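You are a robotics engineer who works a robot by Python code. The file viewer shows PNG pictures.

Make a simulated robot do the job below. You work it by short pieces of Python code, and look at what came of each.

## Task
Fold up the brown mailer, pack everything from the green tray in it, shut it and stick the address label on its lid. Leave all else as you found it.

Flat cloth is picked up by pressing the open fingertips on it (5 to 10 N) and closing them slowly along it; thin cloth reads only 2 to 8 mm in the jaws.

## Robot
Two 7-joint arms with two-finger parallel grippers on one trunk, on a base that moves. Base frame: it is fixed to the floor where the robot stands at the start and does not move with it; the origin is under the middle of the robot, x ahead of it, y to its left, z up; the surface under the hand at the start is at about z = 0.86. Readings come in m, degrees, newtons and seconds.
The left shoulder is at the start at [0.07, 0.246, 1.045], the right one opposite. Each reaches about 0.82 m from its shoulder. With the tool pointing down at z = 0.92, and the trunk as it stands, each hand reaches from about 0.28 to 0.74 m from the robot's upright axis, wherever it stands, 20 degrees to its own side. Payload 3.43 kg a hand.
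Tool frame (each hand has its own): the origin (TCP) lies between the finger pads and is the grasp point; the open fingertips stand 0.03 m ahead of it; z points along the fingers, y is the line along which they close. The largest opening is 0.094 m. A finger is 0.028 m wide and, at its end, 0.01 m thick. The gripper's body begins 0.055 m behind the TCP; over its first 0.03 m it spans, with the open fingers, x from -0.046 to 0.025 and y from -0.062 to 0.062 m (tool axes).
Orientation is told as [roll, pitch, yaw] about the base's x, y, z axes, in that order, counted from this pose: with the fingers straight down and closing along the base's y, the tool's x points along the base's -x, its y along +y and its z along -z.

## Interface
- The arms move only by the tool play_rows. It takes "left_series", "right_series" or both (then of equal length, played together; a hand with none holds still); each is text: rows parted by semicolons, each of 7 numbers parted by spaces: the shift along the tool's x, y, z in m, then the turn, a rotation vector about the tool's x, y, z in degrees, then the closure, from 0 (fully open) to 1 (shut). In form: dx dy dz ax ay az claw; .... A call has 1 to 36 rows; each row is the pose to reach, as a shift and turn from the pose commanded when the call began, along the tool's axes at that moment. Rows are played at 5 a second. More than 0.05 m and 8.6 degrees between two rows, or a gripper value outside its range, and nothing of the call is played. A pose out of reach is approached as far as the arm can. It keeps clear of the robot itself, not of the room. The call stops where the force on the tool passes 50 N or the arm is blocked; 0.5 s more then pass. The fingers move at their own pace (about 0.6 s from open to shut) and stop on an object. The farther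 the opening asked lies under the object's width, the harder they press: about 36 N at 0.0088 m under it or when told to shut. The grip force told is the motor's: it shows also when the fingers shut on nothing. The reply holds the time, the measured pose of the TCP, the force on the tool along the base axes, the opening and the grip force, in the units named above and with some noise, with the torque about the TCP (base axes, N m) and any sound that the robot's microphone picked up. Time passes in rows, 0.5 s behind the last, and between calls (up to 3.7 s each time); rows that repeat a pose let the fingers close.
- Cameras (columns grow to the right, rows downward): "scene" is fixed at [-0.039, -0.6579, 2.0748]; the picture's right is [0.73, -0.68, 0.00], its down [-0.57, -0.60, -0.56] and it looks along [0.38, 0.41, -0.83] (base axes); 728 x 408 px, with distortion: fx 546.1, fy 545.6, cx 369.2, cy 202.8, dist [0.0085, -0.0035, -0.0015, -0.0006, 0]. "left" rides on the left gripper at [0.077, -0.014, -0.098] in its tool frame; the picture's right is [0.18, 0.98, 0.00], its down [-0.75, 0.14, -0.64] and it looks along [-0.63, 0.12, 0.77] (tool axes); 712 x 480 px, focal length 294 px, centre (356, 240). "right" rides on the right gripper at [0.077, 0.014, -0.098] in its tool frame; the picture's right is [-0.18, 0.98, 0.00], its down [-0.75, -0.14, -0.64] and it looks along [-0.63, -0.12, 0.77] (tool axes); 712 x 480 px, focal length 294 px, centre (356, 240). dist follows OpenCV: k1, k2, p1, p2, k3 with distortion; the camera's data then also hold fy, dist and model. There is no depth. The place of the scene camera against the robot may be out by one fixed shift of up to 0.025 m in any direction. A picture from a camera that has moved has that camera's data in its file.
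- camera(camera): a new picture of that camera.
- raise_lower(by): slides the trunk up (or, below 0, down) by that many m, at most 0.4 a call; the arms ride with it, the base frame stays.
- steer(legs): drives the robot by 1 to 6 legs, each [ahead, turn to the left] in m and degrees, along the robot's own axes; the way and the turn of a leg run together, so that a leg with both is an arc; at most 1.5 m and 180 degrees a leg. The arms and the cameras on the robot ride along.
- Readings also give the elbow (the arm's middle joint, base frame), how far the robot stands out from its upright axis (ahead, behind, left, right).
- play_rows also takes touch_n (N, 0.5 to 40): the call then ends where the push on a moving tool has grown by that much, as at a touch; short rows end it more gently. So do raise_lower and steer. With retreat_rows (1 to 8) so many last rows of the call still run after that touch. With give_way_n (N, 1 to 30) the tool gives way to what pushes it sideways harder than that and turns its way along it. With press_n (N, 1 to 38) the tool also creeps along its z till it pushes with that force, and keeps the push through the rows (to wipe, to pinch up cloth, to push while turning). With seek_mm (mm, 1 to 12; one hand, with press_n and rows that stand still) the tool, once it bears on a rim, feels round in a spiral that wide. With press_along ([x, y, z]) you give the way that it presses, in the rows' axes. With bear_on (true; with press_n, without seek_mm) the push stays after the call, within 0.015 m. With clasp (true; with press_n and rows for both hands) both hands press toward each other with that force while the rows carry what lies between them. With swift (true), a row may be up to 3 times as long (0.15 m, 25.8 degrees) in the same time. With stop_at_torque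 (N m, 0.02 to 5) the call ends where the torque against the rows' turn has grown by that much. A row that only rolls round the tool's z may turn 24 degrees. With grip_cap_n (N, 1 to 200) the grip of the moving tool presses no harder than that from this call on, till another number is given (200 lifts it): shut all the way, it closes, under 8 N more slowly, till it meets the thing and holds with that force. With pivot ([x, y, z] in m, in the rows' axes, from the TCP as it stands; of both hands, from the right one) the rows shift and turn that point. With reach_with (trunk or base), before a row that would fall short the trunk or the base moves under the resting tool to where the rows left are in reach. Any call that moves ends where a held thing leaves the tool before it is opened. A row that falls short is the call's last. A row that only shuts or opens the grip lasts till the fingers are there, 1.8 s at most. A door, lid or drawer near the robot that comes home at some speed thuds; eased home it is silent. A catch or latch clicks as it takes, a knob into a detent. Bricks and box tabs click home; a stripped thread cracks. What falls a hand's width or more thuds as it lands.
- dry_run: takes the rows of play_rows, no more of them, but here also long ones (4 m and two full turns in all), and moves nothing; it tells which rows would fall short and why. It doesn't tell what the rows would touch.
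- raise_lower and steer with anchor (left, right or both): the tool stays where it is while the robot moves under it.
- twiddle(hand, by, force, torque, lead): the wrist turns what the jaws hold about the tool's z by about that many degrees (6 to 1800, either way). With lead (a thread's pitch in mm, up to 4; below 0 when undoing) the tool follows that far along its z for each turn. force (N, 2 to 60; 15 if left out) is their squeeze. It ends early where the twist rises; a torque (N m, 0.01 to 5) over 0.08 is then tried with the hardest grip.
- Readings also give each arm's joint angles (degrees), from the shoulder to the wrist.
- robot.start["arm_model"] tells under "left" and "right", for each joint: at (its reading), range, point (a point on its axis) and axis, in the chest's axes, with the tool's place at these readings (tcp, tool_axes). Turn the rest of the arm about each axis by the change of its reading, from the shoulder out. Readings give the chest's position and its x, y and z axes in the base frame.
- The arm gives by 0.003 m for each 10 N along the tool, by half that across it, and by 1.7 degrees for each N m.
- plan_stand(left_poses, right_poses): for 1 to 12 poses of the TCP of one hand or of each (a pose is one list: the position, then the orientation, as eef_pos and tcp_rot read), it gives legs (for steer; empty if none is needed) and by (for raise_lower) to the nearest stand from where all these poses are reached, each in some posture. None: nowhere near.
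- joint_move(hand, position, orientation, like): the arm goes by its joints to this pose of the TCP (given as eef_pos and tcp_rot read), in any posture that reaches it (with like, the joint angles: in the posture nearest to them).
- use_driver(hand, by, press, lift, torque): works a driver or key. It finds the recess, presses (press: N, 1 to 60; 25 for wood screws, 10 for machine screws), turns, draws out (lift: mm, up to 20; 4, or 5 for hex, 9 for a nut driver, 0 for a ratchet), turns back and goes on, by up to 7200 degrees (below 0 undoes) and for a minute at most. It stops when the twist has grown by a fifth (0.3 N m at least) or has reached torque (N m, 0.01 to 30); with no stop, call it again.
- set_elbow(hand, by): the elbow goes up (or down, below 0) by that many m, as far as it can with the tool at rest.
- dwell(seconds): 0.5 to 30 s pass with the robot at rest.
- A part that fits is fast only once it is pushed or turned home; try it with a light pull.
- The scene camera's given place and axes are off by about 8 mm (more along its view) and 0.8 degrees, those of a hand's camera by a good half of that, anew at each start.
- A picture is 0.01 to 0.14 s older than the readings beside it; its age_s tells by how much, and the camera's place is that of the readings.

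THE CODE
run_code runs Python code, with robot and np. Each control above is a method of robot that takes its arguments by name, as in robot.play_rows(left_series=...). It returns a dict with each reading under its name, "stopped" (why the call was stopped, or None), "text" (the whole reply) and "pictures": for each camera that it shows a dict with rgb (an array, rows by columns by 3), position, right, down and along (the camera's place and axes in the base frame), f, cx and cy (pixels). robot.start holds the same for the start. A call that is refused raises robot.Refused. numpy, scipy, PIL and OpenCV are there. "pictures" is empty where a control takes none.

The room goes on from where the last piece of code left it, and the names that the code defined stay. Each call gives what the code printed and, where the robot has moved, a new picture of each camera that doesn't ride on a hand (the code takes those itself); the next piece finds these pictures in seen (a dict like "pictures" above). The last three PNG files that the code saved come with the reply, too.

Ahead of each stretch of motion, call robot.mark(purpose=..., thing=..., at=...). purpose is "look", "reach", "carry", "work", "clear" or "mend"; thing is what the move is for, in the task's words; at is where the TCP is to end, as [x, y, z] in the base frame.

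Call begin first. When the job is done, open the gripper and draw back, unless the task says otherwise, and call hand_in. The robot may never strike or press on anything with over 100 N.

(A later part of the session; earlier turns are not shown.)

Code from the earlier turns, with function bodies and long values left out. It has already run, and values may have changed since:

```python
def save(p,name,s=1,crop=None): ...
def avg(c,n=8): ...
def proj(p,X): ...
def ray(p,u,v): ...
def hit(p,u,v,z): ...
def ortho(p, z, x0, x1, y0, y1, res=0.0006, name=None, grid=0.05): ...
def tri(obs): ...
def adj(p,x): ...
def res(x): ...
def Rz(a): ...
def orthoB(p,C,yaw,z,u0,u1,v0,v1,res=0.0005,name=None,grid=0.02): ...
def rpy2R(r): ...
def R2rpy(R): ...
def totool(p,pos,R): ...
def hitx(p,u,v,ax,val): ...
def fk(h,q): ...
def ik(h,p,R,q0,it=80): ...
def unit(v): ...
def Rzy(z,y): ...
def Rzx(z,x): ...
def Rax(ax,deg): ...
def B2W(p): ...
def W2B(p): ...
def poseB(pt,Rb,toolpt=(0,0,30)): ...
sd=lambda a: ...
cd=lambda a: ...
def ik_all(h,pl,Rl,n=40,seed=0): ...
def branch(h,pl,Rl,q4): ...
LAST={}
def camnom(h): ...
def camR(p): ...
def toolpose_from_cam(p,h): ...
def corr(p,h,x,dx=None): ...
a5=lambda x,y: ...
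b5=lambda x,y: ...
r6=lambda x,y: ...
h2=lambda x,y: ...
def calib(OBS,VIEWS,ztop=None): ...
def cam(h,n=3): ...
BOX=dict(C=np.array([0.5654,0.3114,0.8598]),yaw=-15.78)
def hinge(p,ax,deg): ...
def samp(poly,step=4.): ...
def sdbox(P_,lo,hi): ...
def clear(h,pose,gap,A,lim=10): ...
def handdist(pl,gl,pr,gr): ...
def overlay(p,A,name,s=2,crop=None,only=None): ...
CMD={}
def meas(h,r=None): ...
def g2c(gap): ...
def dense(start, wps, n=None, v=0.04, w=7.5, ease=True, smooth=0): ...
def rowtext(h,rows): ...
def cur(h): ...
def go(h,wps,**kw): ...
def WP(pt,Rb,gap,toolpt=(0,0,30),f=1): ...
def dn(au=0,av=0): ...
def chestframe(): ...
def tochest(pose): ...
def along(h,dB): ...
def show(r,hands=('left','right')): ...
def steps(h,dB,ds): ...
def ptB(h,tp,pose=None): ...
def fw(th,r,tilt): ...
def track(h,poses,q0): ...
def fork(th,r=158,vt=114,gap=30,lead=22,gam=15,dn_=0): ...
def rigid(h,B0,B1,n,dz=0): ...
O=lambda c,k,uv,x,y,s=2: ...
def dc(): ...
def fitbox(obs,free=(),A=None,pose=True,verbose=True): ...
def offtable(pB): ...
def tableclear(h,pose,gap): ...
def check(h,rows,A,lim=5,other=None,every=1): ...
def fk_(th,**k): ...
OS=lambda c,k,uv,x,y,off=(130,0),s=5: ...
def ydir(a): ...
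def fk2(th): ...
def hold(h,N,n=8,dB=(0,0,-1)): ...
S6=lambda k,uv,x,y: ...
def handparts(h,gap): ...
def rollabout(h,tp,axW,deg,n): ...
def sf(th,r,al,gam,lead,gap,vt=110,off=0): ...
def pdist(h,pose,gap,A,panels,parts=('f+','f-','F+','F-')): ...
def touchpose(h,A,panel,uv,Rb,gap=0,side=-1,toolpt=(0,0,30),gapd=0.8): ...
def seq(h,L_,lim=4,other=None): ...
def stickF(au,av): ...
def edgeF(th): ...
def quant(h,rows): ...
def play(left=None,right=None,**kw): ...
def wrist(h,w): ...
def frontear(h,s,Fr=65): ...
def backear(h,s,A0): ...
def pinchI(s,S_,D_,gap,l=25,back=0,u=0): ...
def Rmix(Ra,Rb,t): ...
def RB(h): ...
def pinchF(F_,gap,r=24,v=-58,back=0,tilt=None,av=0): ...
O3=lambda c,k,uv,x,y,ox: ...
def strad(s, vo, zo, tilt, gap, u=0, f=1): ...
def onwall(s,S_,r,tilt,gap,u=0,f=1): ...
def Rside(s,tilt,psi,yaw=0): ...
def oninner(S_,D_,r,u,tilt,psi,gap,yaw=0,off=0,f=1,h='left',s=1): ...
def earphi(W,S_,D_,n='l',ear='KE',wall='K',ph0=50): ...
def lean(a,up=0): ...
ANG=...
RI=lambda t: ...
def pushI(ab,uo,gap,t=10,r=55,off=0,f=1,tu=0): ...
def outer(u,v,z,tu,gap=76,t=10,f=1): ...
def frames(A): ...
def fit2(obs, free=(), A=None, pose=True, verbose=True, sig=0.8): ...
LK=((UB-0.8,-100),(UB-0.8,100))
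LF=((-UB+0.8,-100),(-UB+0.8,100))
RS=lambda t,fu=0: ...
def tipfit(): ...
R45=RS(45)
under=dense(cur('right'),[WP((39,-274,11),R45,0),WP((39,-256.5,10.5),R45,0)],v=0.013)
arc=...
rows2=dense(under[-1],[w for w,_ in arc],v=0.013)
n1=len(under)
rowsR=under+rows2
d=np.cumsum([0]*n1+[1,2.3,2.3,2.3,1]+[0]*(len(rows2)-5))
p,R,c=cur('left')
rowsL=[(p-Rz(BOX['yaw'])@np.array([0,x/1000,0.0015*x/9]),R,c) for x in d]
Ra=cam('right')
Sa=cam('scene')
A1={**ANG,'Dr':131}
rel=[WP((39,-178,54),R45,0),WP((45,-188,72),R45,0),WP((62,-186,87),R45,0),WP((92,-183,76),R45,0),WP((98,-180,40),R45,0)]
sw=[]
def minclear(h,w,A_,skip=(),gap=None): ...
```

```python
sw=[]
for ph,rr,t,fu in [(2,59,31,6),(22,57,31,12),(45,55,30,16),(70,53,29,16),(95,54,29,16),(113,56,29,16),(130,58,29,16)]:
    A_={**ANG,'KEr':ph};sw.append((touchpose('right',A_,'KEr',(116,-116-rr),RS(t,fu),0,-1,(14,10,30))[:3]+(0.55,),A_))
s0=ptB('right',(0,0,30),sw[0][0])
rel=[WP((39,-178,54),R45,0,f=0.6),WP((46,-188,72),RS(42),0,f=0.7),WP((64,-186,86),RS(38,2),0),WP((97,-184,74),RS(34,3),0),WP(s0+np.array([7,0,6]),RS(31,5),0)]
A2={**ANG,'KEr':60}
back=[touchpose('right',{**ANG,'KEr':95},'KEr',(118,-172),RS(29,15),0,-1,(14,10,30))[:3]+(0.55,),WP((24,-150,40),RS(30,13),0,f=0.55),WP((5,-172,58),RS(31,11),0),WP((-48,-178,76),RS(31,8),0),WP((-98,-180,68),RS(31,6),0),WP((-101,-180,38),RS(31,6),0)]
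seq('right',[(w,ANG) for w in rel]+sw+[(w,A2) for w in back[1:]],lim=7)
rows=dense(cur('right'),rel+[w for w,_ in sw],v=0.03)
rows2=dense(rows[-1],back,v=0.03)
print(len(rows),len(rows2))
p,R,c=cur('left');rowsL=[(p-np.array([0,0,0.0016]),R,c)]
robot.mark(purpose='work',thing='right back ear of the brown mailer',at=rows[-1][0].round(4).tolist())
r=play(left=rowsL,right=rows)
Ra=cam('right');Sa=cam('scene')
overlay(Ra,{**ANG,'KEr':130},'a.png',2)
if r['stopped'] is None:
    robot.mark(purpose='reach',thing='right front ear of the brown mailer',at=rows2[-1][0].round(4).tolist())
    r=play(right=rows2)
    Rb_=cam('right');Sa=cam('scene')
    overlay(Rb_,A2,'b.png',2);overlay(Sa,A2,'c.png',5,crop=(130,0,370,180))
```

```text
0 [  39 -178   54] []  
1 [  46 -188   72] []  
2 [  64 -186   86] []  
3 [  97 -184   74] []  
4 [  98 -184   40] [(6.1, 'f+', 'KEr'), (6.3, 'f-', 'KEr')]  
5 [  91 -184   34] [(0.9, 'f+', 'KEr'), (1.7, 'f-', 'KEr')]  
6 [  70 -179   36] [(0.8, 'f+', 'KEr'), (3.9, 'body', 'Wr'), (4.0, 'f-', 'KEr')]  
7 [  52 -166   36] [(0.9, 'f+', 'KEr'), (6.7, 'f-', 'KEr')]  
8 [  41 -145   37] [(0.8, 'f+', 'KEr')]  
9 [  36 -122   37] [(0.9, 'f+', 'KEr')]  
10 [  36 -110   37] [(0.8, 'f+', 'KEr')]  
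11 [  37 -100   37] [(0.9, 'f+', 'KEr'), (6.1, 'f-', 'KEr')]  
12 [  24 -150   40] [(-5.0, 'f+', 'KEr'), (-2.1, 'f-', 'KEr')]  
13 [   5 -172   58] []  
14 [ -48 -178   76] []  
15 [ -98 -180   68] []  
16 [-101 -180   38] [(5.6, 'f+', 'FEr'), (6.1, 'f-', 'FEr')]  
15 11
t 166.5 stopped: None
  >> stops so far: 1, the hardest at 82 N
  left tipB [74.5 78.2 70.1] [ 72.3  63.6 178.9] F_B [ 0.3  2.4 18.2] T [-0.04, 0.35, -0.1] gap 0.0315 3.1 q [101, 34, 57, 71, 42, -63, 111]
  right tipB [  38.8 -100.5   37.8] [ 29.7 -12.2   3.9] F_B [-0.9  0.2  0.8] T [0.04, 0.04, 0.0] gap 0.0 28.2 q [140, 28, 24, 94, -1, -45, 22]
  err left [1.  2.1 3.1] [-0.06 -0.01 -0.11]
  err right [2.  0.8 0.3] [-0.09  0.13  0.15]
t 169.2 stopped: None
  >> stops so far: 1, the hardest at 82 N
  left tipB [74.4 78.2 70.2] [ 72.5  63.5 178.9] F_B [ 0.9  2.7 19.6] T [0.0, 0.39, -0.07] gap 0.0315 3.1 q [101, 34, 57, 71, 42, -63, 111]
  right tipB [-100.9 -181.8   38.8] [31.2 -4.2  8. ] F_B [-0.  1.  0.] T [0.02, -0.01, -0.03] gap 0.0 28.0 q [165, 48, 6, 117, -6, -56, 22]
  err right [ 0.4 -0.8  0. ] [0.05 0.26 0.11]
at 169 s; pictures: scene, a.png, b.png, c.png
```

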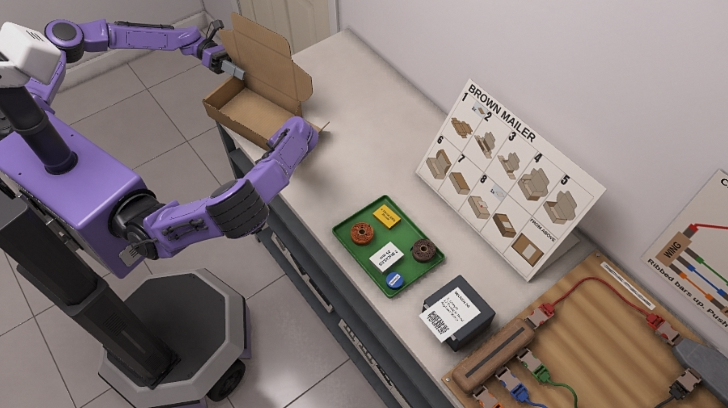

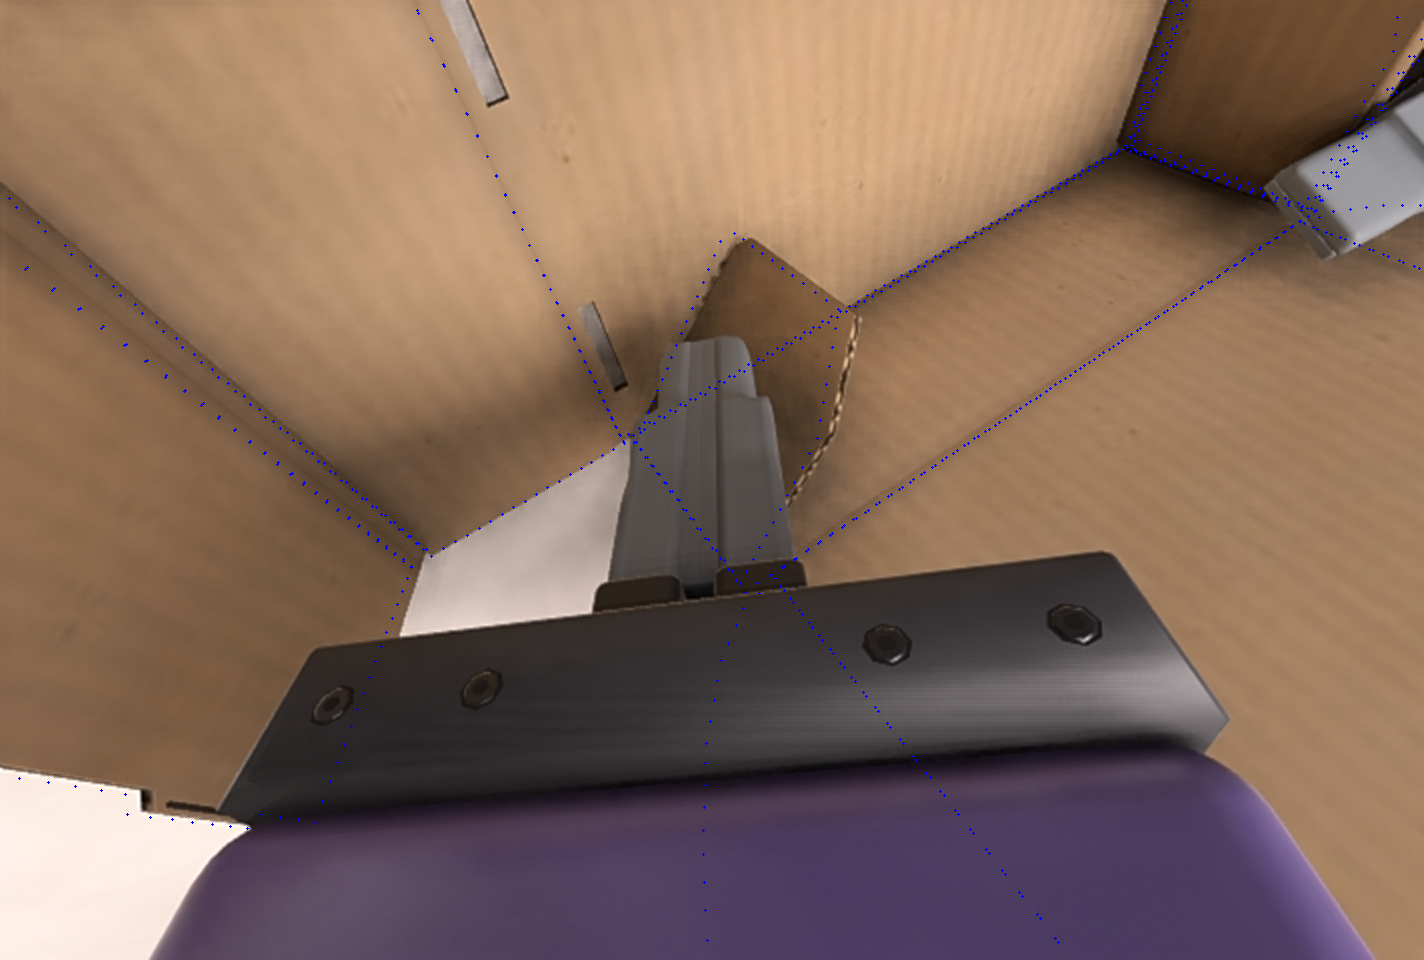

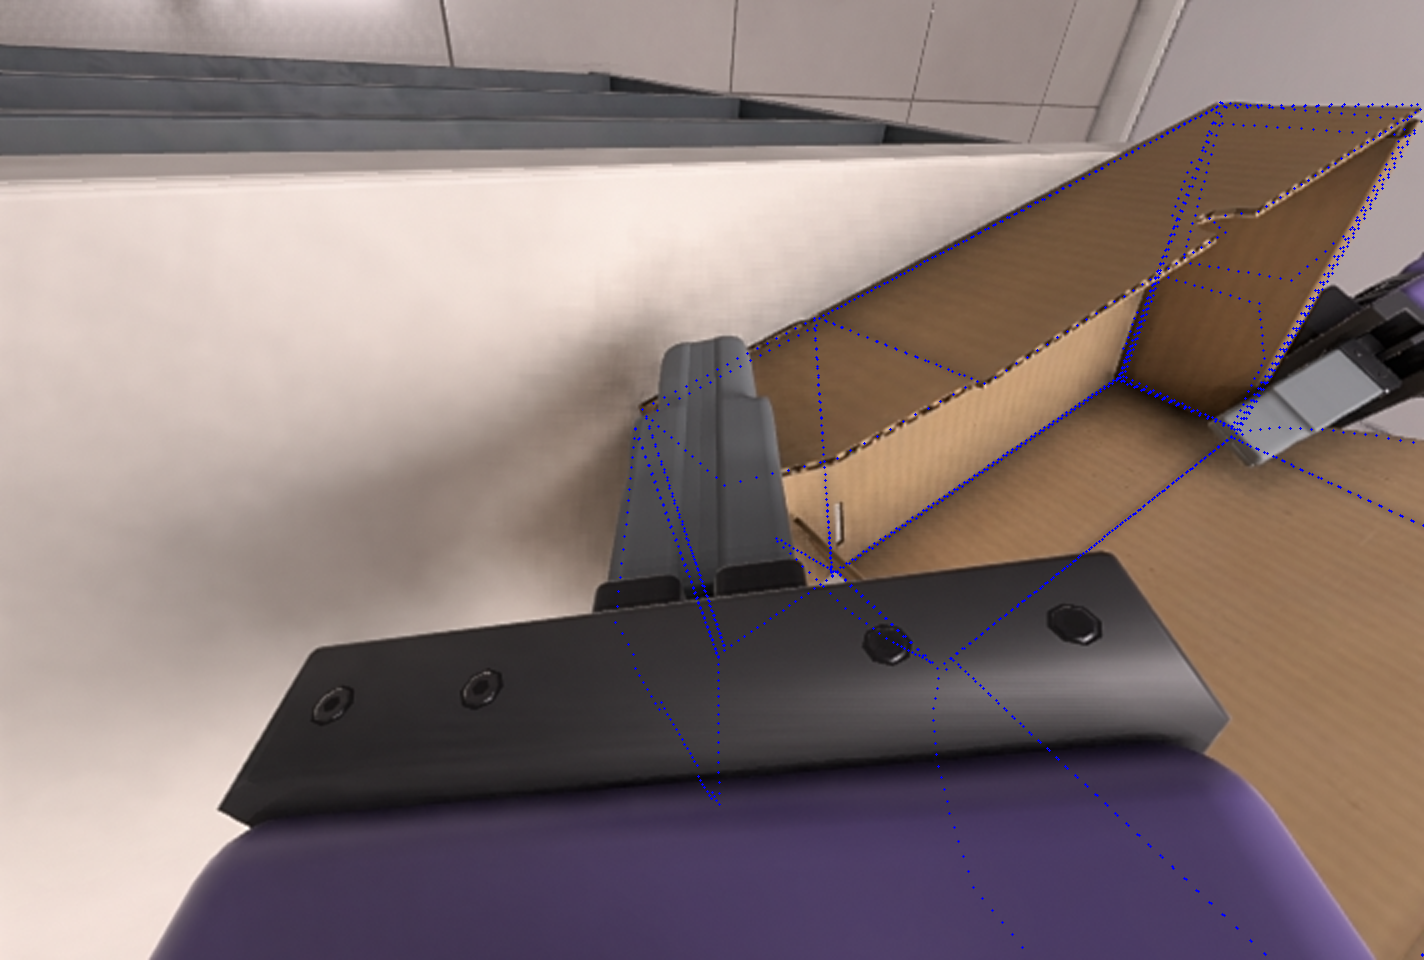

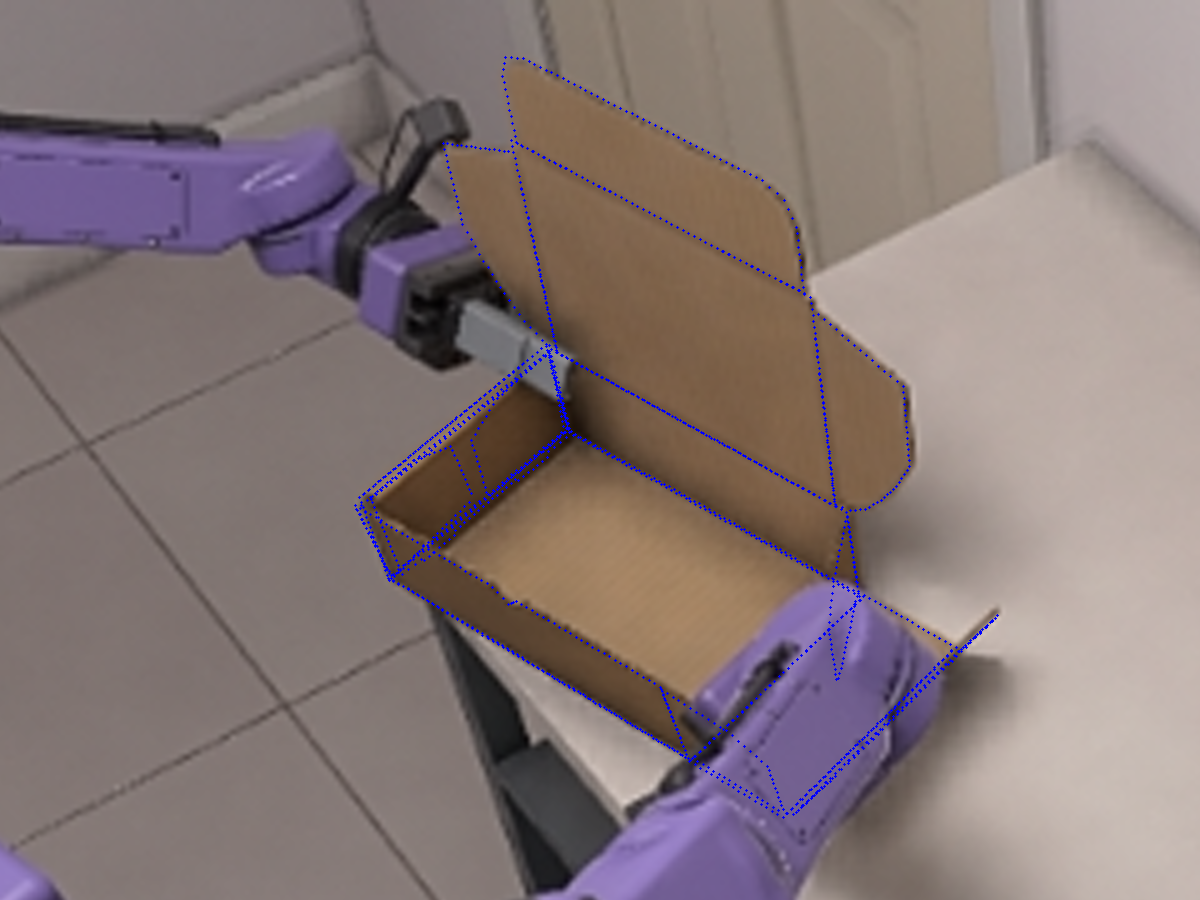

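```python
A3=fit2([O(Rb_,'KEr',(127,-188,-0.8),795,520),O(Rb_,'B',(57,-112),841,543),O(Rb_,'B',(25,-112),839,503),O(Rb_,'F',(-143,-116,-0.8),988,383),O(Rb_,'Sr',(-77.5,-187.8,-0.8),640,408),O(Rb_,'B',(-76.7,118.8,-1.6),1220,101),O(Rb_,'Sl',(-77.5,187.8,-1.6),1422,112),OS(Sa,'Ir',(70.6,-261.4),999,609),OS(Sa,'Wr',(267.6,-167.3),908,387)],free=('KEr','F','Dr'),A=A2)
ANG.update(A3)
sw=[]
for ph,rr,t,fu in [(2,59,31,6),(22,57,31,7),(45,54,31,9),(70,50,31,11),(92,46,31,13)]:
    A_={**ANG,'FEr':ph};sw.append((touchpose('right',A_,'FEr',(-114+ph*0.1,-116-rr),RS(t,fu),0,-1,(-14,10,30))[:3]+(0.55,),A_))
pin=WP((-58,-113,3),RS(31,14),0,(14,-10,30),0.55)
for ph in range(95,135,2):
    if pdist('right',pin,0,{**ANG,'FEr':ph},['FEr'])>0.5: print('ear at',ph);break
Ap={**ANG,'FEr':ph,'K':85};sw.append((pin,Ap));seq('right',sw,lim=10)
RL=lambda t:Rside(1,t,-90)
def earhold(u,v,z,t,gap=94,f=1): return WP((u,v,z),RL(t),gap,(0,-gap/2,30),f)
LW=[earhold(10,-150,72,20),earhold(10,-151,38,18),earhold(4,-134,37,18),earhold(0,-119,34,18)]
seq('left',[(w,Ap) for w in LW],lim=10,other=pin[:3])
print([np.round(ptB('left',(0,57,30),w),1) for w in LW])
```

```text
d [-0.5  0.   0.3] box {'C': array([0.4792, 0.3635, 0.8612]), 'yaw': 10.98485071225852} {'KEr': 68.7, 'F': 85.8, 'Dr': 59.7} res [47.6  0.5  0.3  6.7  0.6  1.2  1.6  0.8  0.9]
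0 [ -92 -183   30] [(0.9, 'f+', 'FEr'), (1.7, 'f-', 'FEr')]  
1 [ -72 -177   29] [(0.9, 'f+', 'FEr'), (3.3, 'f-', 'FEr')]  
2 [ -54 -161   28] [(0.9, 'f+', 'FEr'), (5.6, 'f-', 'FEr'), (9.0, 'F+', 'FEr')]  
3 [ -46 -141   26] [(0.8, 'f+', 'FEr'), (7.7, 'body', 'Ir'), (8.6, 'f-', 'FEr')]  
4 [ -46 -126   23] [(0.9, 'f+', 'FEr'), (5.9, 'body', 'Ir'), (9.3, 'f-', 'FEr')]  
5 [ -44 -106   11] [(-0.0, 'f+', 'FEr'), (3.4, 'F+', 'FEr'), (4.3, 'f-', 'B'), (5.3, 'f-', 'FEr')] (4.5, 'f-') 
0 [  10 -106   56] []  (12.1, 'F-', 'motor')
1 [  10 -106   23] [(3.1, 'f-', 'KEr'), (6.1, 'F-', 'KEr'), (6.8, 'f+', 'B')] (7.4, 'f+') (6.1, 'cam', 'body')
2 [  4 -89  22] [(-1.0, 'f-', 'KEr'), (5.7, 'f+', 'B')] (6.4, 'f+') (6.9, 'F-', 'motor')
3 [  0 -74  19] [(3.0, 'f+', 'B')] (3.4, 'f+') (12.5, 'body', 'body')
[array([ 10. , -52.3,  36.4]), array([ 10. , -52.1,   5.9]), array([  4. , -35.1,   4.9]), array([ -0. , -20.1,   1.9])]
at 169 s; pictures: none, as the robot has not moved
```

```python
A3=fit2([O(Rb_,'KEr',(84,-188,-0.8),795,520),O(Rb_,'B',(57,-112),841,543),O(Rb_,'B',(25,-112),839,503),O(Rb_,'Sr',(-77.5,-187.8,-0.8),640,408),O(Rb_,'B',(-76.7,118.8,-1.6),1220,101),O(Rb_,'Sl',(-77.5,187.8,-1.6),1422,112),OS(Sa,'Ir',(70.6,-261.4),999,609),OS(Sa,'Wr',(267.6,-167.3),908,387)],free=('KEr','Dr'),A=ANG)
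ANG.update(A3);ANG['F']=85
for u_,v_,t,fu in [(-56,-125,31,14),(-56,-125,31,20),(-58,-125,28,20),(-60,-126,31,24),(-54,-124,33,22)]:
    pin=WP((u_,v_,0),RS(t,fu),0,(14,-10,30),0.55)
    ph=next((p_ for p_ in range(90,150,1) if pdist('right',pin,0,{**ANG,'FEr':p_},['FEr'])>0.7),None)
    Ap={**ANG,'FEr':ph or 120,'K':85}
    print(u_,v_,t,fu,'ear',ph,minclear('right',pin,Ap,('FEr','B','Sr','table')),[handdist(w[:2],94,pin[:2],0) for w in LW],track('right',[pin],LAST['right_joint angles']),wrist('right',pin))
```

```text
d [-0.  -0.   0.1] box {'C': array([0.4792, 0.3635, 0.8612]), 'yaw': 11.10129634512213} {'KEr': 69.7, 'Dr': 59.6} res [0.3 0.5 0.4 0.1 1.5 1.2 0.7 0.9]
-56 -125 31 14 ear 111 (4.7, 'body', 'Ir') [(10.0, 'F-', 'motor'), (9.9, 'F-', 'motor'), (15.2, 'F-', 'motor'), (10.9, 'body', 'body')] [([149, 38, 17, 113, -8, -37, 19], np.float64(0.0))] (array([ 0.46, -0.28,  0.01]), 0.4)
-56 -125 31 20 ear 111 (4.7, 'body', 'Ir') [(18.8, 'F-', 'motor'), (18.0, 'cam', 'body'), (20.9, 'F-', 'motor'), (18.7, 'body', 'body')] [([152, 38, 15, 118, -13, -28, 19], np.float64(0.0))] (array([ 0.44, -0.28,  0.  ]), 0.38)
-58 -125 28 20 ear 114 (9.4, 'body', 'Ir') [(21.6, 'F-', 'motor'), (12.0, 'cam', 'body'), (19.4, 'F-', 'motor'), (21.1, 'body', 'body')] [([153, 35, 14, 119, -14, -27, 21], np.float64(0.0))] (array([ 0.44, -0.27,  0.01]), 0.37)
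-60 -126 31 24 ear 113 (3.9, 'body', 'Ir') [(29.0, 'F-', 'motor'), (18.9, 'cam', 'body'), (29.6, 'F-', 'motor'), (24.2, 'f-', 'f+')] [([155, 38, 13, 122, -16, -22, 19], np.float64(0.0))] (array([ 0.43, -0.28,  0.  ]), 0.36)
-54 -124 33 22 ear 110 (1.7, 'body', 'Ir') [(19.2, 'F-', 'motor'), (19.4, 'F-', 'motor'), (23.6, 'F-', 'motor'), (18.2, 'f-', 'f+')] [([152, 40, 15, 118, -13, -26, 18], np.float64(0.0))] (array([ 0.44, -0.28, -0.  ]), 0.37)
at 169 s; pictures: none, as the robot has not moved
```

```python
sw=[]
for ph,rr,t,fu in [(2,59,31,6),(22,57,31,8),(45,54,30,11),(70,50,30,14),(94,46,30,17)]:
    A_={**ANG,'FEr':ph};sw.append((touchpose('right',A_,'FEr',(-114+ph*0.1,-116-rr),RS(t,fu),0,-1,(-14,10,30))[:3]+(0.55,),A_))
pin=WP((-57,-125,2),RS(30,19),0,(14,-10,30),0.4)
rows=dense(cur('right'),[w for w,_ in sw]+[pin],v=0.03);print(len(rows))
robot.mark(purpose='work',thing='right front ear of the brown mailer',at=rows[-1][0].round(4).tolist())
r=play(right=rows)
if r['stopped'] is None: r=hold('right',12,n=4)
Ra=cam('right');Sa=cam('scene')
A1={**ANG,'FEr':112}
overlay(Ra,A1,'a.png',2);overlay(Sa,A1,'b.png',5,crop=(130,0,370,180))
```

```text
9
t 171.5 stopped: None
  >> stops so far: 1, the hardest at 82 N
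  left tipB [75.7 77.6 70.2] [ 72.4  63.7 179. ] F_B [ 1.   2.5 18.7] T [-0.04, 0.35, -0.07] gap 0.0315 3.4 q [101, 34, 57, 71, 42, -63, 111]
  right tipB [ -42.1 -119.4   12.3] [ 30.8 -14.3   2.7] F_B [ 0.3 -1.3  1.2] T [-0.01, 0.02, 0.01] gap 0.0 28.3 q [152, 37, 15, 117, -12, -30, 20]
  err right [ 1.  -0.5  1.2] [-0.25  0.07 -0.03]
t 172.5 stopped: None
  >> left_mean force: [1.25, 2.63, 18.11]
  >> right_mean force: [1.1, -1.23, 5.24]
  >> right_still pressing with: 12
  >> stops so far: 1, the hardest at 82 N
  left tipB [75.6 77.6 70.2] [ 72.4  63.7 178.9] F_B [ 3.1  1.1 18.8] T [0.01, 0.35, -0.07] gap 0.0315 3.1 q [101, 34, 57, 71, 42, -63, 111]
  right tipB [ -40.5 -120.3    7. ] [ 30.9 -14.5   2.5] F_B [ 0.9 -0.9  9.8] T [0.04, 0.02, -0.05] gap 0.0 27.4 q [151, 37, 15, 117, -12, -29, 19]
at 173 s; pictures: scene, a.png, b.png
```

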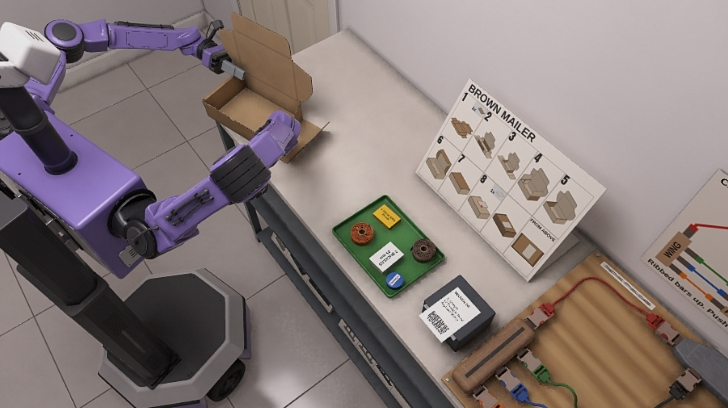

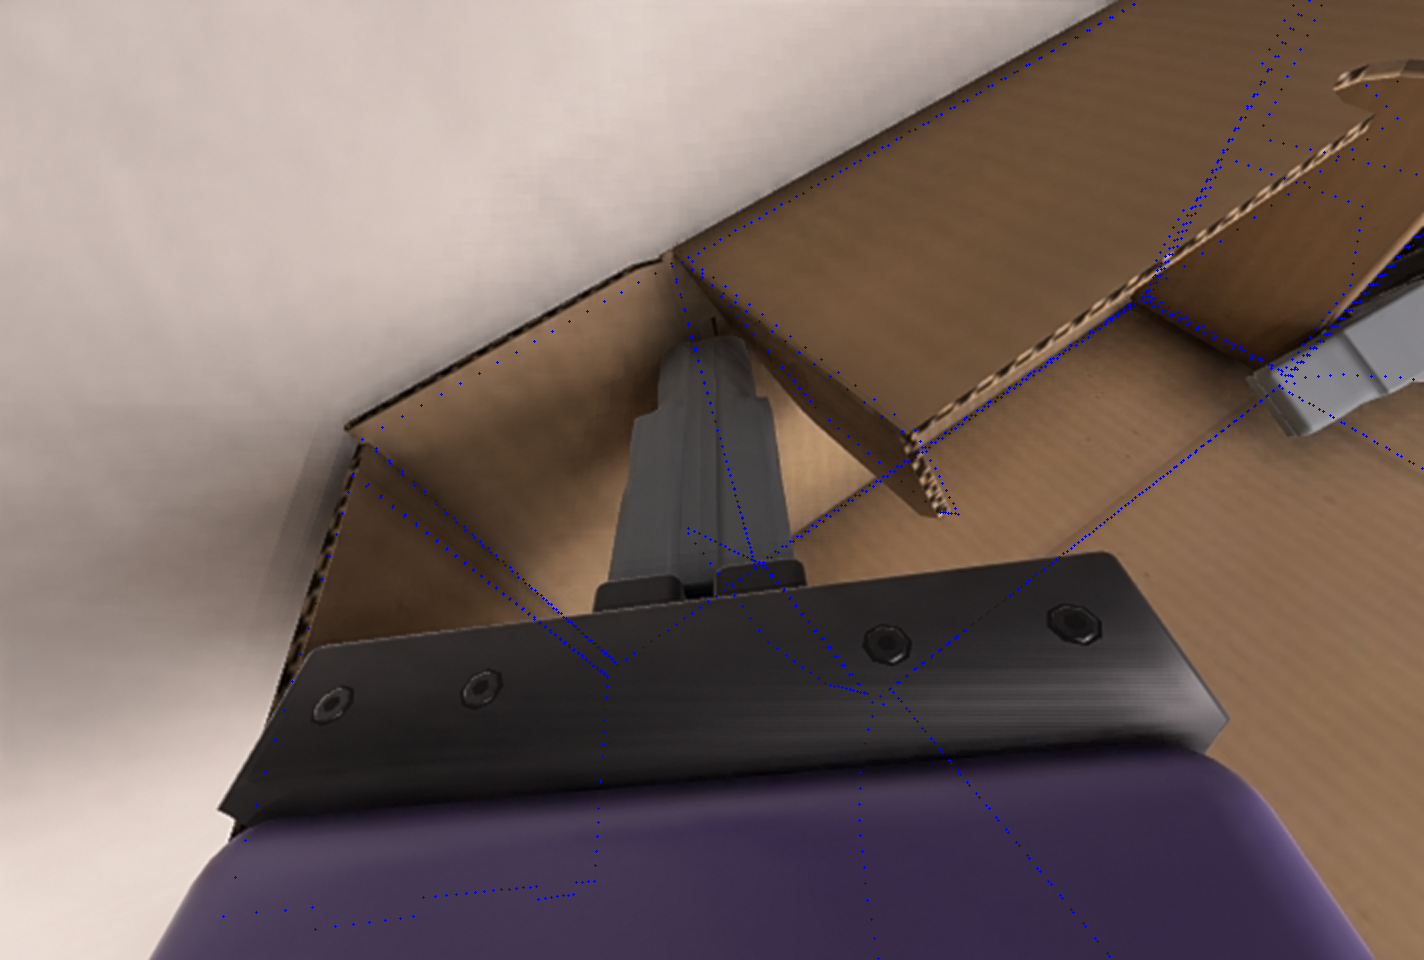

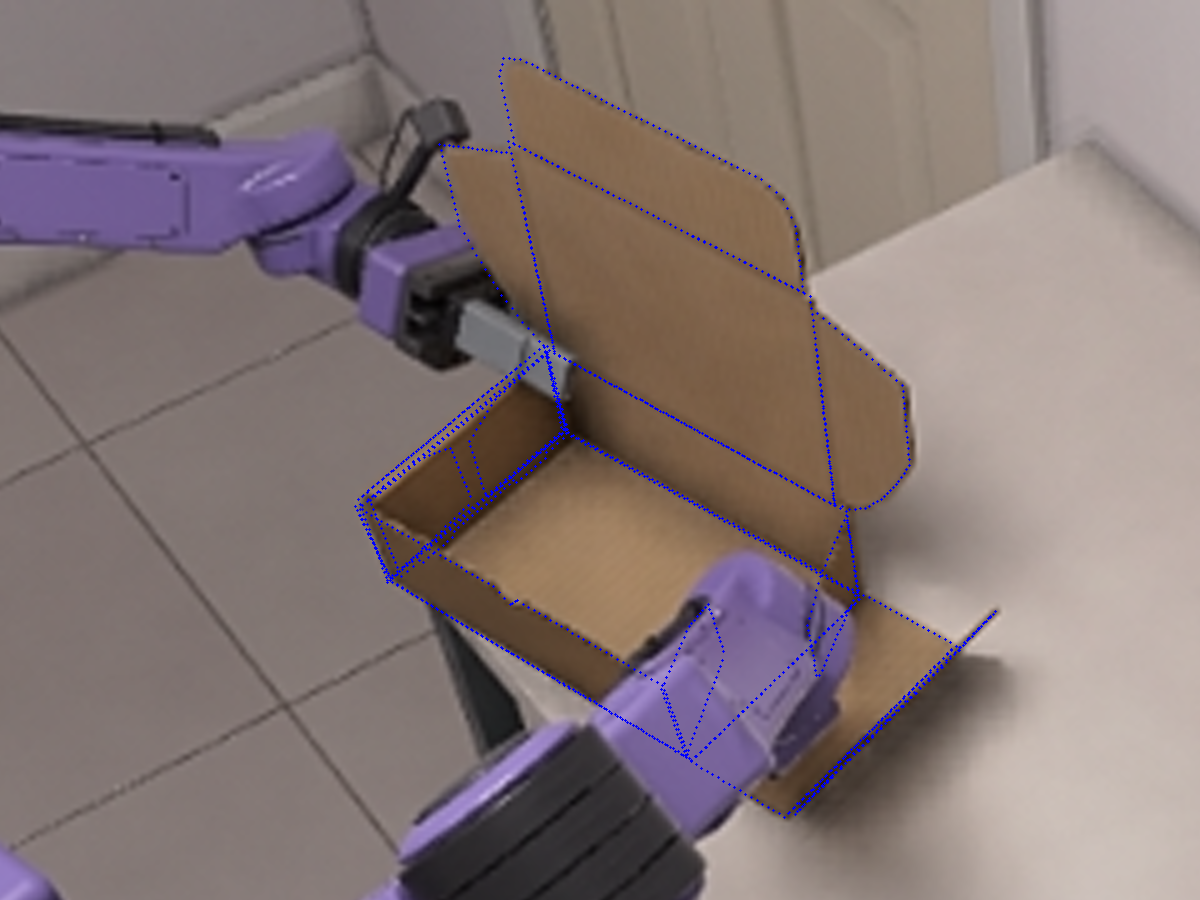

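```python
ANG=fit2([O(Ra,'Sr',(-77.5,-187.8,-0.8),346,428),O(Ra,'B',(-76.7,-117,-0.8),672,249),O(Ra,'F',(-143,-116,-0.8),908,437),O(Ra,'B',((-77.5,-100,-1.6),(-77.5,100,-1.6)),1120,1),O(Ra,'FEr',(-127,-188,-0.8),943,515),O(Ra,'K',((146.5,-100),(146.5,100)),1062,552),OS(Sa,'Ir',(70.6,-261.4),999,609),OS(Sa,'Sl',(-77.5,187.8),364,503)],free=('FEr','F'),A={**ANG,'FEr':110})
t0=ptB('left',(0,0,30));print(t0)
Ak={**ANG,'K':84}
l0=WP(t0+np.array([6,6,8]),Rside(1,82,25),50,f=0.6)
l1=WP((80,154,90),Rside(1,80,22),52)
l2=WP((22,150,104),Rside(1,70,0),60)
l3=WP((-8,85,124),Rside(1,52,-35),74)
l4=WP((-2,-20,108),Rside(1,32,-72),90)
l5=earhold(10,-152,74,21)
rows=dense(cur('left'),[l0,l1,l2,l3,l4,l5],v=0.04,w=8.2);print(len(rows))
check('left',rows,Ak,lim=7)
for x in track('left',[l1,l2,l3,l4,l5],LAST['left_joint angles']): print(x)
play(left=rows,dry=True)
```

```text
d [-0.3 -2.1 -0.6] box {'C': array([0.4788, 0.3613, 0.8612]), 'yaw': 10.46351066859855} {'FEr': 114.4, 'F': 86.2} res [0.8 2.4 1.1 0.  6.1 1.2 1.7 0.9]
[75.3112 79.2093 67.597 ]
21
0 [77. 80. 69.] [(-0.7, 'F+', 'Il'), (-0.7, 'F+', 'Ml'), (-0.2, 'F+', 'Sl'), (-0.1, 'F-', 'K')]  
1 [80. 84. 74.] [(6.1, 'F+', 'Ml'), (6.4, 'F+', 'Il'), (6.7, 'F+', 'Sl')]  
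4 [ 60. 153.  95.] [(2.5, 'f-', 'Wl')]  
19 [   9. -100.   62.] []  (16.4, 'f-', 'motor')
20 [  10. -108.   57.] []  (15.8, 'F-', 'motor')
([102, 37, 56, 62, 41, -81, 120], np.float64(0.0))
([116, 46, 51, 84, 25, -67, 101], np.float64(0.0))
([128, 38, 51, 92, 6, -59, 87], np.float64(0.0))
([126, 12, 56, 76, -6, -65, 75], np.float64(0.0))
([116, -12, 57, 49, -10, -78, 68], np.float64(0.0))
dry 21 rows: every row is in reach
at 173 s; pictures: scene
```

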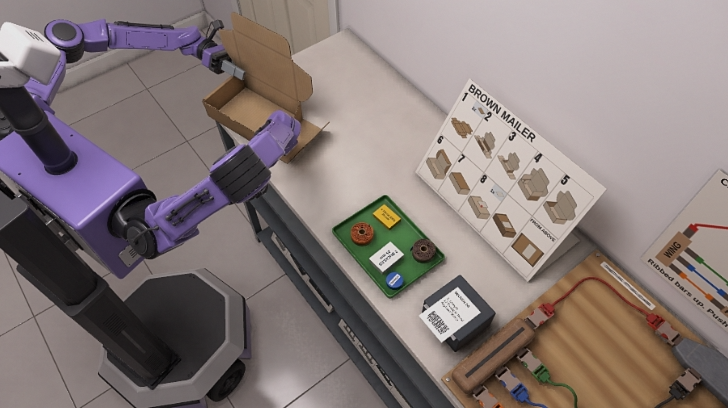

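```python
CMD['left']=(CMD['left'][0]-np.array([0,0,0.0025]),CMD['left'][1])
l0=WP(t0+np.array([5,3,10]),Rside(1,82,25),50,f=0.5)
l1=WP((80,158,89),Rside(1,80,23),52)
l2=WP((26,160,102),Rside(1,70,2),60)
rows=dense(cur('left'),[l0,l1,l2,l3,l4,l5],v=0.04,w=8.2);print(len(rows))
check('left',rows,Ak,lim=7)
robot.mark(purpose='reach',thing='right ears of the brown mailer',at=rows[-1][0].round(4).tolist())
r=play(left=rows,grip_cap_n=200)
La=cam('left');Sa=cam('scene')
overlay(La,Ak,'a.png',2);overlay(Sa,Ak,'b.png',5,crop=(130,0,370,180))
```

```text
21
0 [76. 80. 67.] [(-2.1, 'F+', 'Il'), (-2.1, 'F+', 'Ml'), (-1.2, 'F+', 'Sl'), (-0.6, 'F-', 'K')]  
1 [79. 81. 74.] [(5.5, 'F+', 'Il'), (5.5, 'F+', 'Ml'), (6.4, 'F+', 'Sl')]  
5 [ 47. 159.  97.] [(5.7, 'f-', 'Wl')]  
19 [   9. -100.   62.] []  (16.4, 'f-', 'motor')
20 [  10. -108.   57.] []  (15.8, 'F-', 'motor')
t 177.2 stopped: None
  >> right_still pressing with: 12
  >> stops so far: 1, the hardest at 82 N
  left tipB [   6.3 -106.8   54.2] [-20.5  -0.1  10.4] F_B [ 0.3 -0.8  0.2] T [0.02, 0.01, 0.03] gap 0.094 0.0 q [117, -12, 56, 51, -9, -76, 68]
  right tipB [ -40.4 -118.     7.8] [ 31.  -14.2   2.8] F_B [-1.3 -2.5 11.1] T [0.0, 0.1, 0.02] gap 0.0 28.0 q [151, 37, 15, 117, -12, -29, 19]
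  err left [-2.7  1.5 -3.1] [ 0.41 -0.02 -0.07]
at 177 s; pictures: scene, a.png, b.png
```

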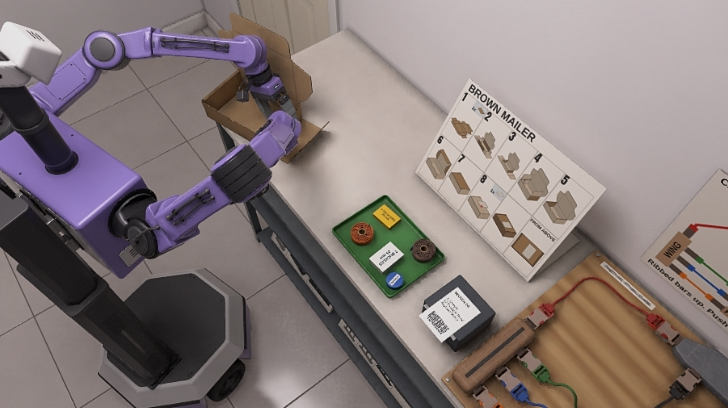

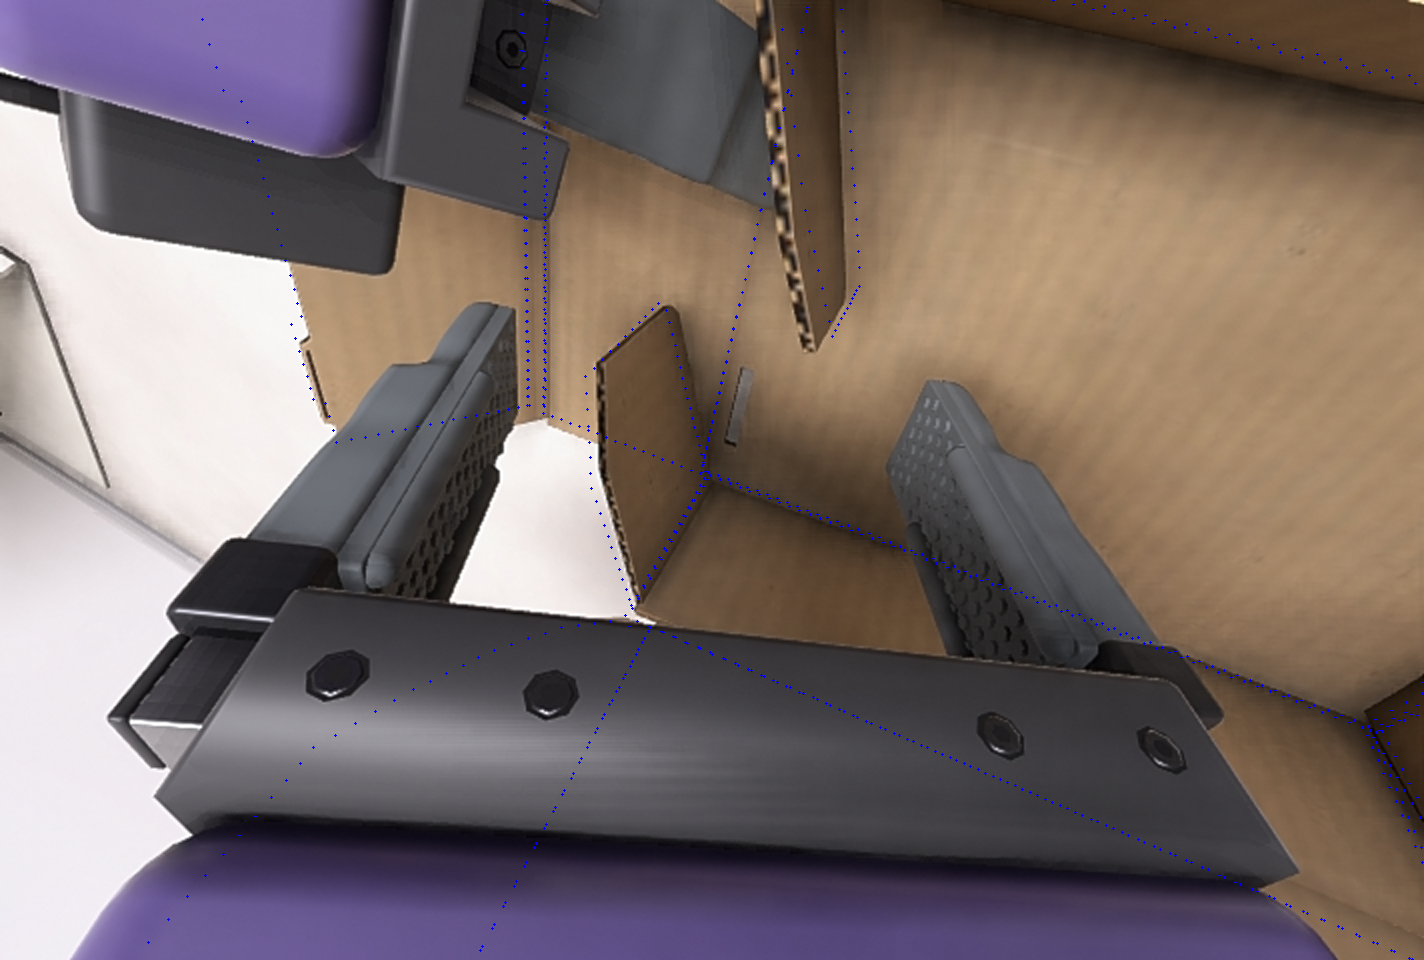

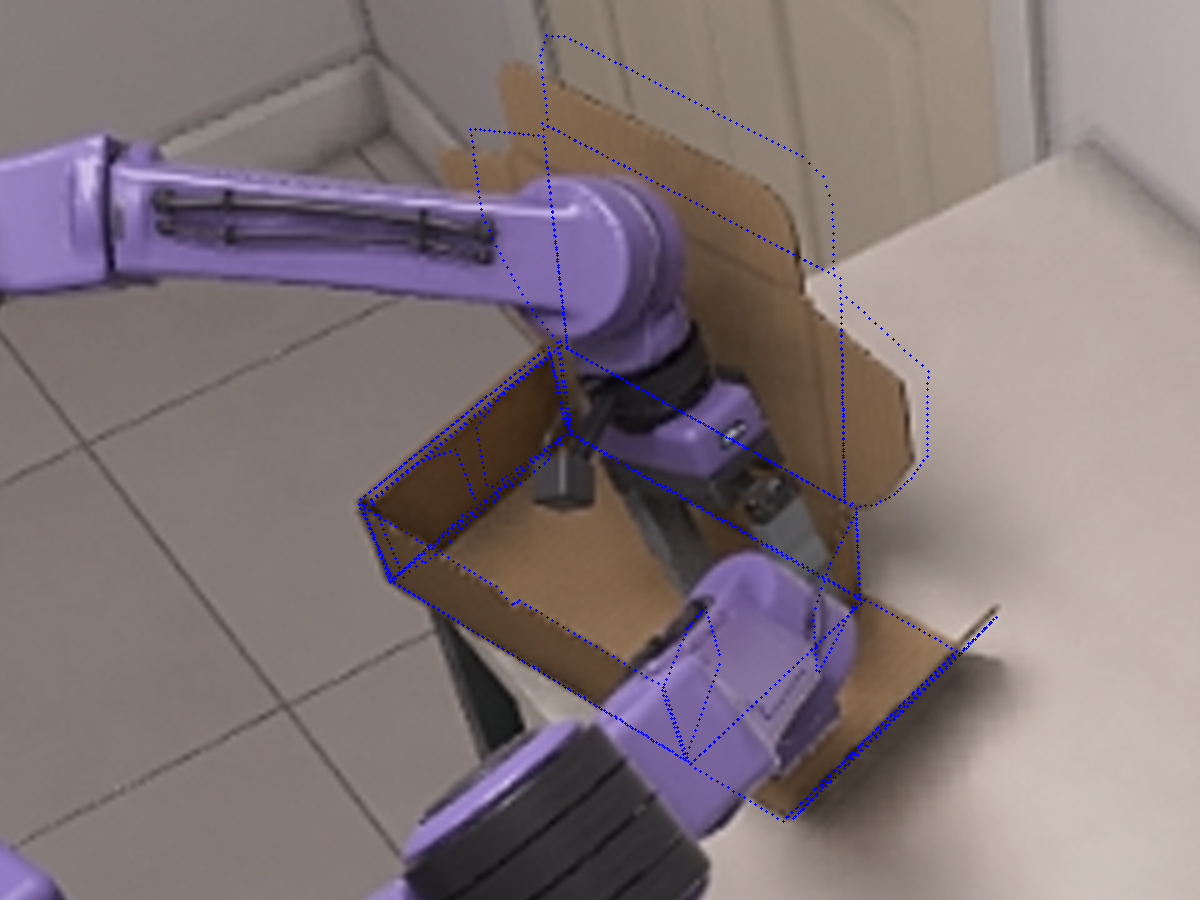

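```python
ANG.update(K=91)
ANG=fit2([O(La,'B',(25,-112),747,369),O(La,'B',(57,-112),731,444),O(La,'Sr',(77.5,-187.8),549,425),O(La,'KEr',(127,-188,-0.8),599,366),O(La,'KEr',(82,-187,-0.8),671,307),O(La,'FEr',(-127,-188,-0.8),812,350),O(La,'B',LK,720,486),O(La,'B',LK,900,550),O(La,'B',LK,1340,713),O(La,'B',LF,955,2),O(La,'B',LF,1422,101),O(La,'K',(143,-116,-0.8),638,603),O(La,'Ir',(28,-264.2),301,343)],free=('KEr','FEr','K','Dr'))
print('left inner wall bottom corner',np.round(W2B(hit(La,1365/2,712/2,BOX['C'][2])),1),np.round(W2B(hit(La,1423/2,675/2,BOX['C'][2])),1))
T=frames(ANG);print(np.round(T['KEr']@np.array([127,-188,0,1]),1),np.round(T['FEr']@np.array([-127,-188,0,1]),1))
CMD['left']=meas('left');print(np.round(ptB('left',(0,-47,30)),1),np.round(ptB('right',(14,-10,30)),1))
```

```text
d [2.  0.2 1.1] box {'C': array([0.4808, 0.3616, 0.8612]), 'yaw': 11.60790176705866} {'KEr': 70.3, 'FEr': 112.5, 'K': 89.1, 'Dr': 58.5} res [0.3 1.2 0.4 0.7 0.9 0.1 0.8 0.3 0.2 0.1 0.7 0.9 0.9]
left inner wall bottom corner [ 70.5 108.9   0. ] [ 49.6 108.1   0. ]
[   9.4 -139.5   50.6    1. ] [-14.  -87.7  53.8   1. ]
[   2.2 -150.4   70.6] [ -57.7 -123.8   -6.4]
at 177 s; pictures: none, as the robot has not moved
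```

```python
LW=[earhold(6,-150,50,19),earhold(6,-147,38,18),earhold(3,-133,37,18),earhold(-1,-118.5,34,18)]
rows=dense(cur('left'),LW,v=0.014);print(len(rows));check('left',rows,ANG,lim=2)
robot.mark(purpose='work',thing='right ears of the brown mailer',at=rows[-1][0].round(4).tolist())
r=play(left=rows)
if r['stopped'] is None: r=hold('left',16,n=4)
La=cam('left');Sa=cam('scene')
overlay(La,{**ANG,'KEr':93},'a.png',2)
```

```text
7
0 [   4. -106.   51.] []  (12.7, 'F-', 'motor')
1 [   5. -106.   42.] []  (14.5, 'F-', 'motor')
2 [   6. -104.   30.] []  (15.8, 'F-', 'motor')
3 [  5. -97.  23.] [(-2.8, 'f-', 'KEr')]  (15.7, 'F-', 'motor')
4 [  2. -85.  22.] [(-0.2, 'f-', 'KEr')]  (19.4, 'F-', 'motor')
6 [ -1. -74.  19.] []  (19.9, 'body', 'body')
t 178.9 stopped: None
  >> right_still pressing with: 12
  >> stops so far: 1, the hardest at 82 N
  left tipB [  0.2 -75.6  19.9] [-18.2  -0.3  11.4] F_B [-0.3 -2.   3.4] T [-0.1, -0.05, 0.02] gap 0.0937 0.1 q [118, -7, 54, 61, -13, -70, 68]
  right tipB [ -44.6 -116.9    7.9] [ 31.1 -14.3   2.7] F_B [-1.7 -1.8 11.8] T [0.06, 0.04, 0.04] gap 0.0 27.8 q [152, 37, 15, 117, -12, -29, 19]
  err left [ 2.3 -0.9  0. ] [-0.15 -0.38 -0.13]
t 180.0 stopped: None
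  >> left_mean force: [1.2, -3.15, 10.29]
  >> left_still pressing with: 16
  >> right_mean force: [0.47, -0.72, 11.37]
  >> right_still pressing with: 12
  >> stops so far: 1, the hardest at 82 N
  left tipB [ -0.4 -75.7  18.7] [-18.   -0.6  11.4] F_B [ 0.7 -3.9 15.6] T [0.29, 0.02, -0.04] gap 0.0933 0.0 q [117, -7, 53, 61, -14, -70, 67]
  right tipB [ -44.6 -117.     8.1] [ 31.2 -14.5   2.5] F_B [ 0.7  0.4 12.8] T [0.07, 0.05, -0.04] gap 0.0 27.7 q [151, 37, 15, 117, -12, -29, 19]
at 180 s; pictures: scene, a.png
```

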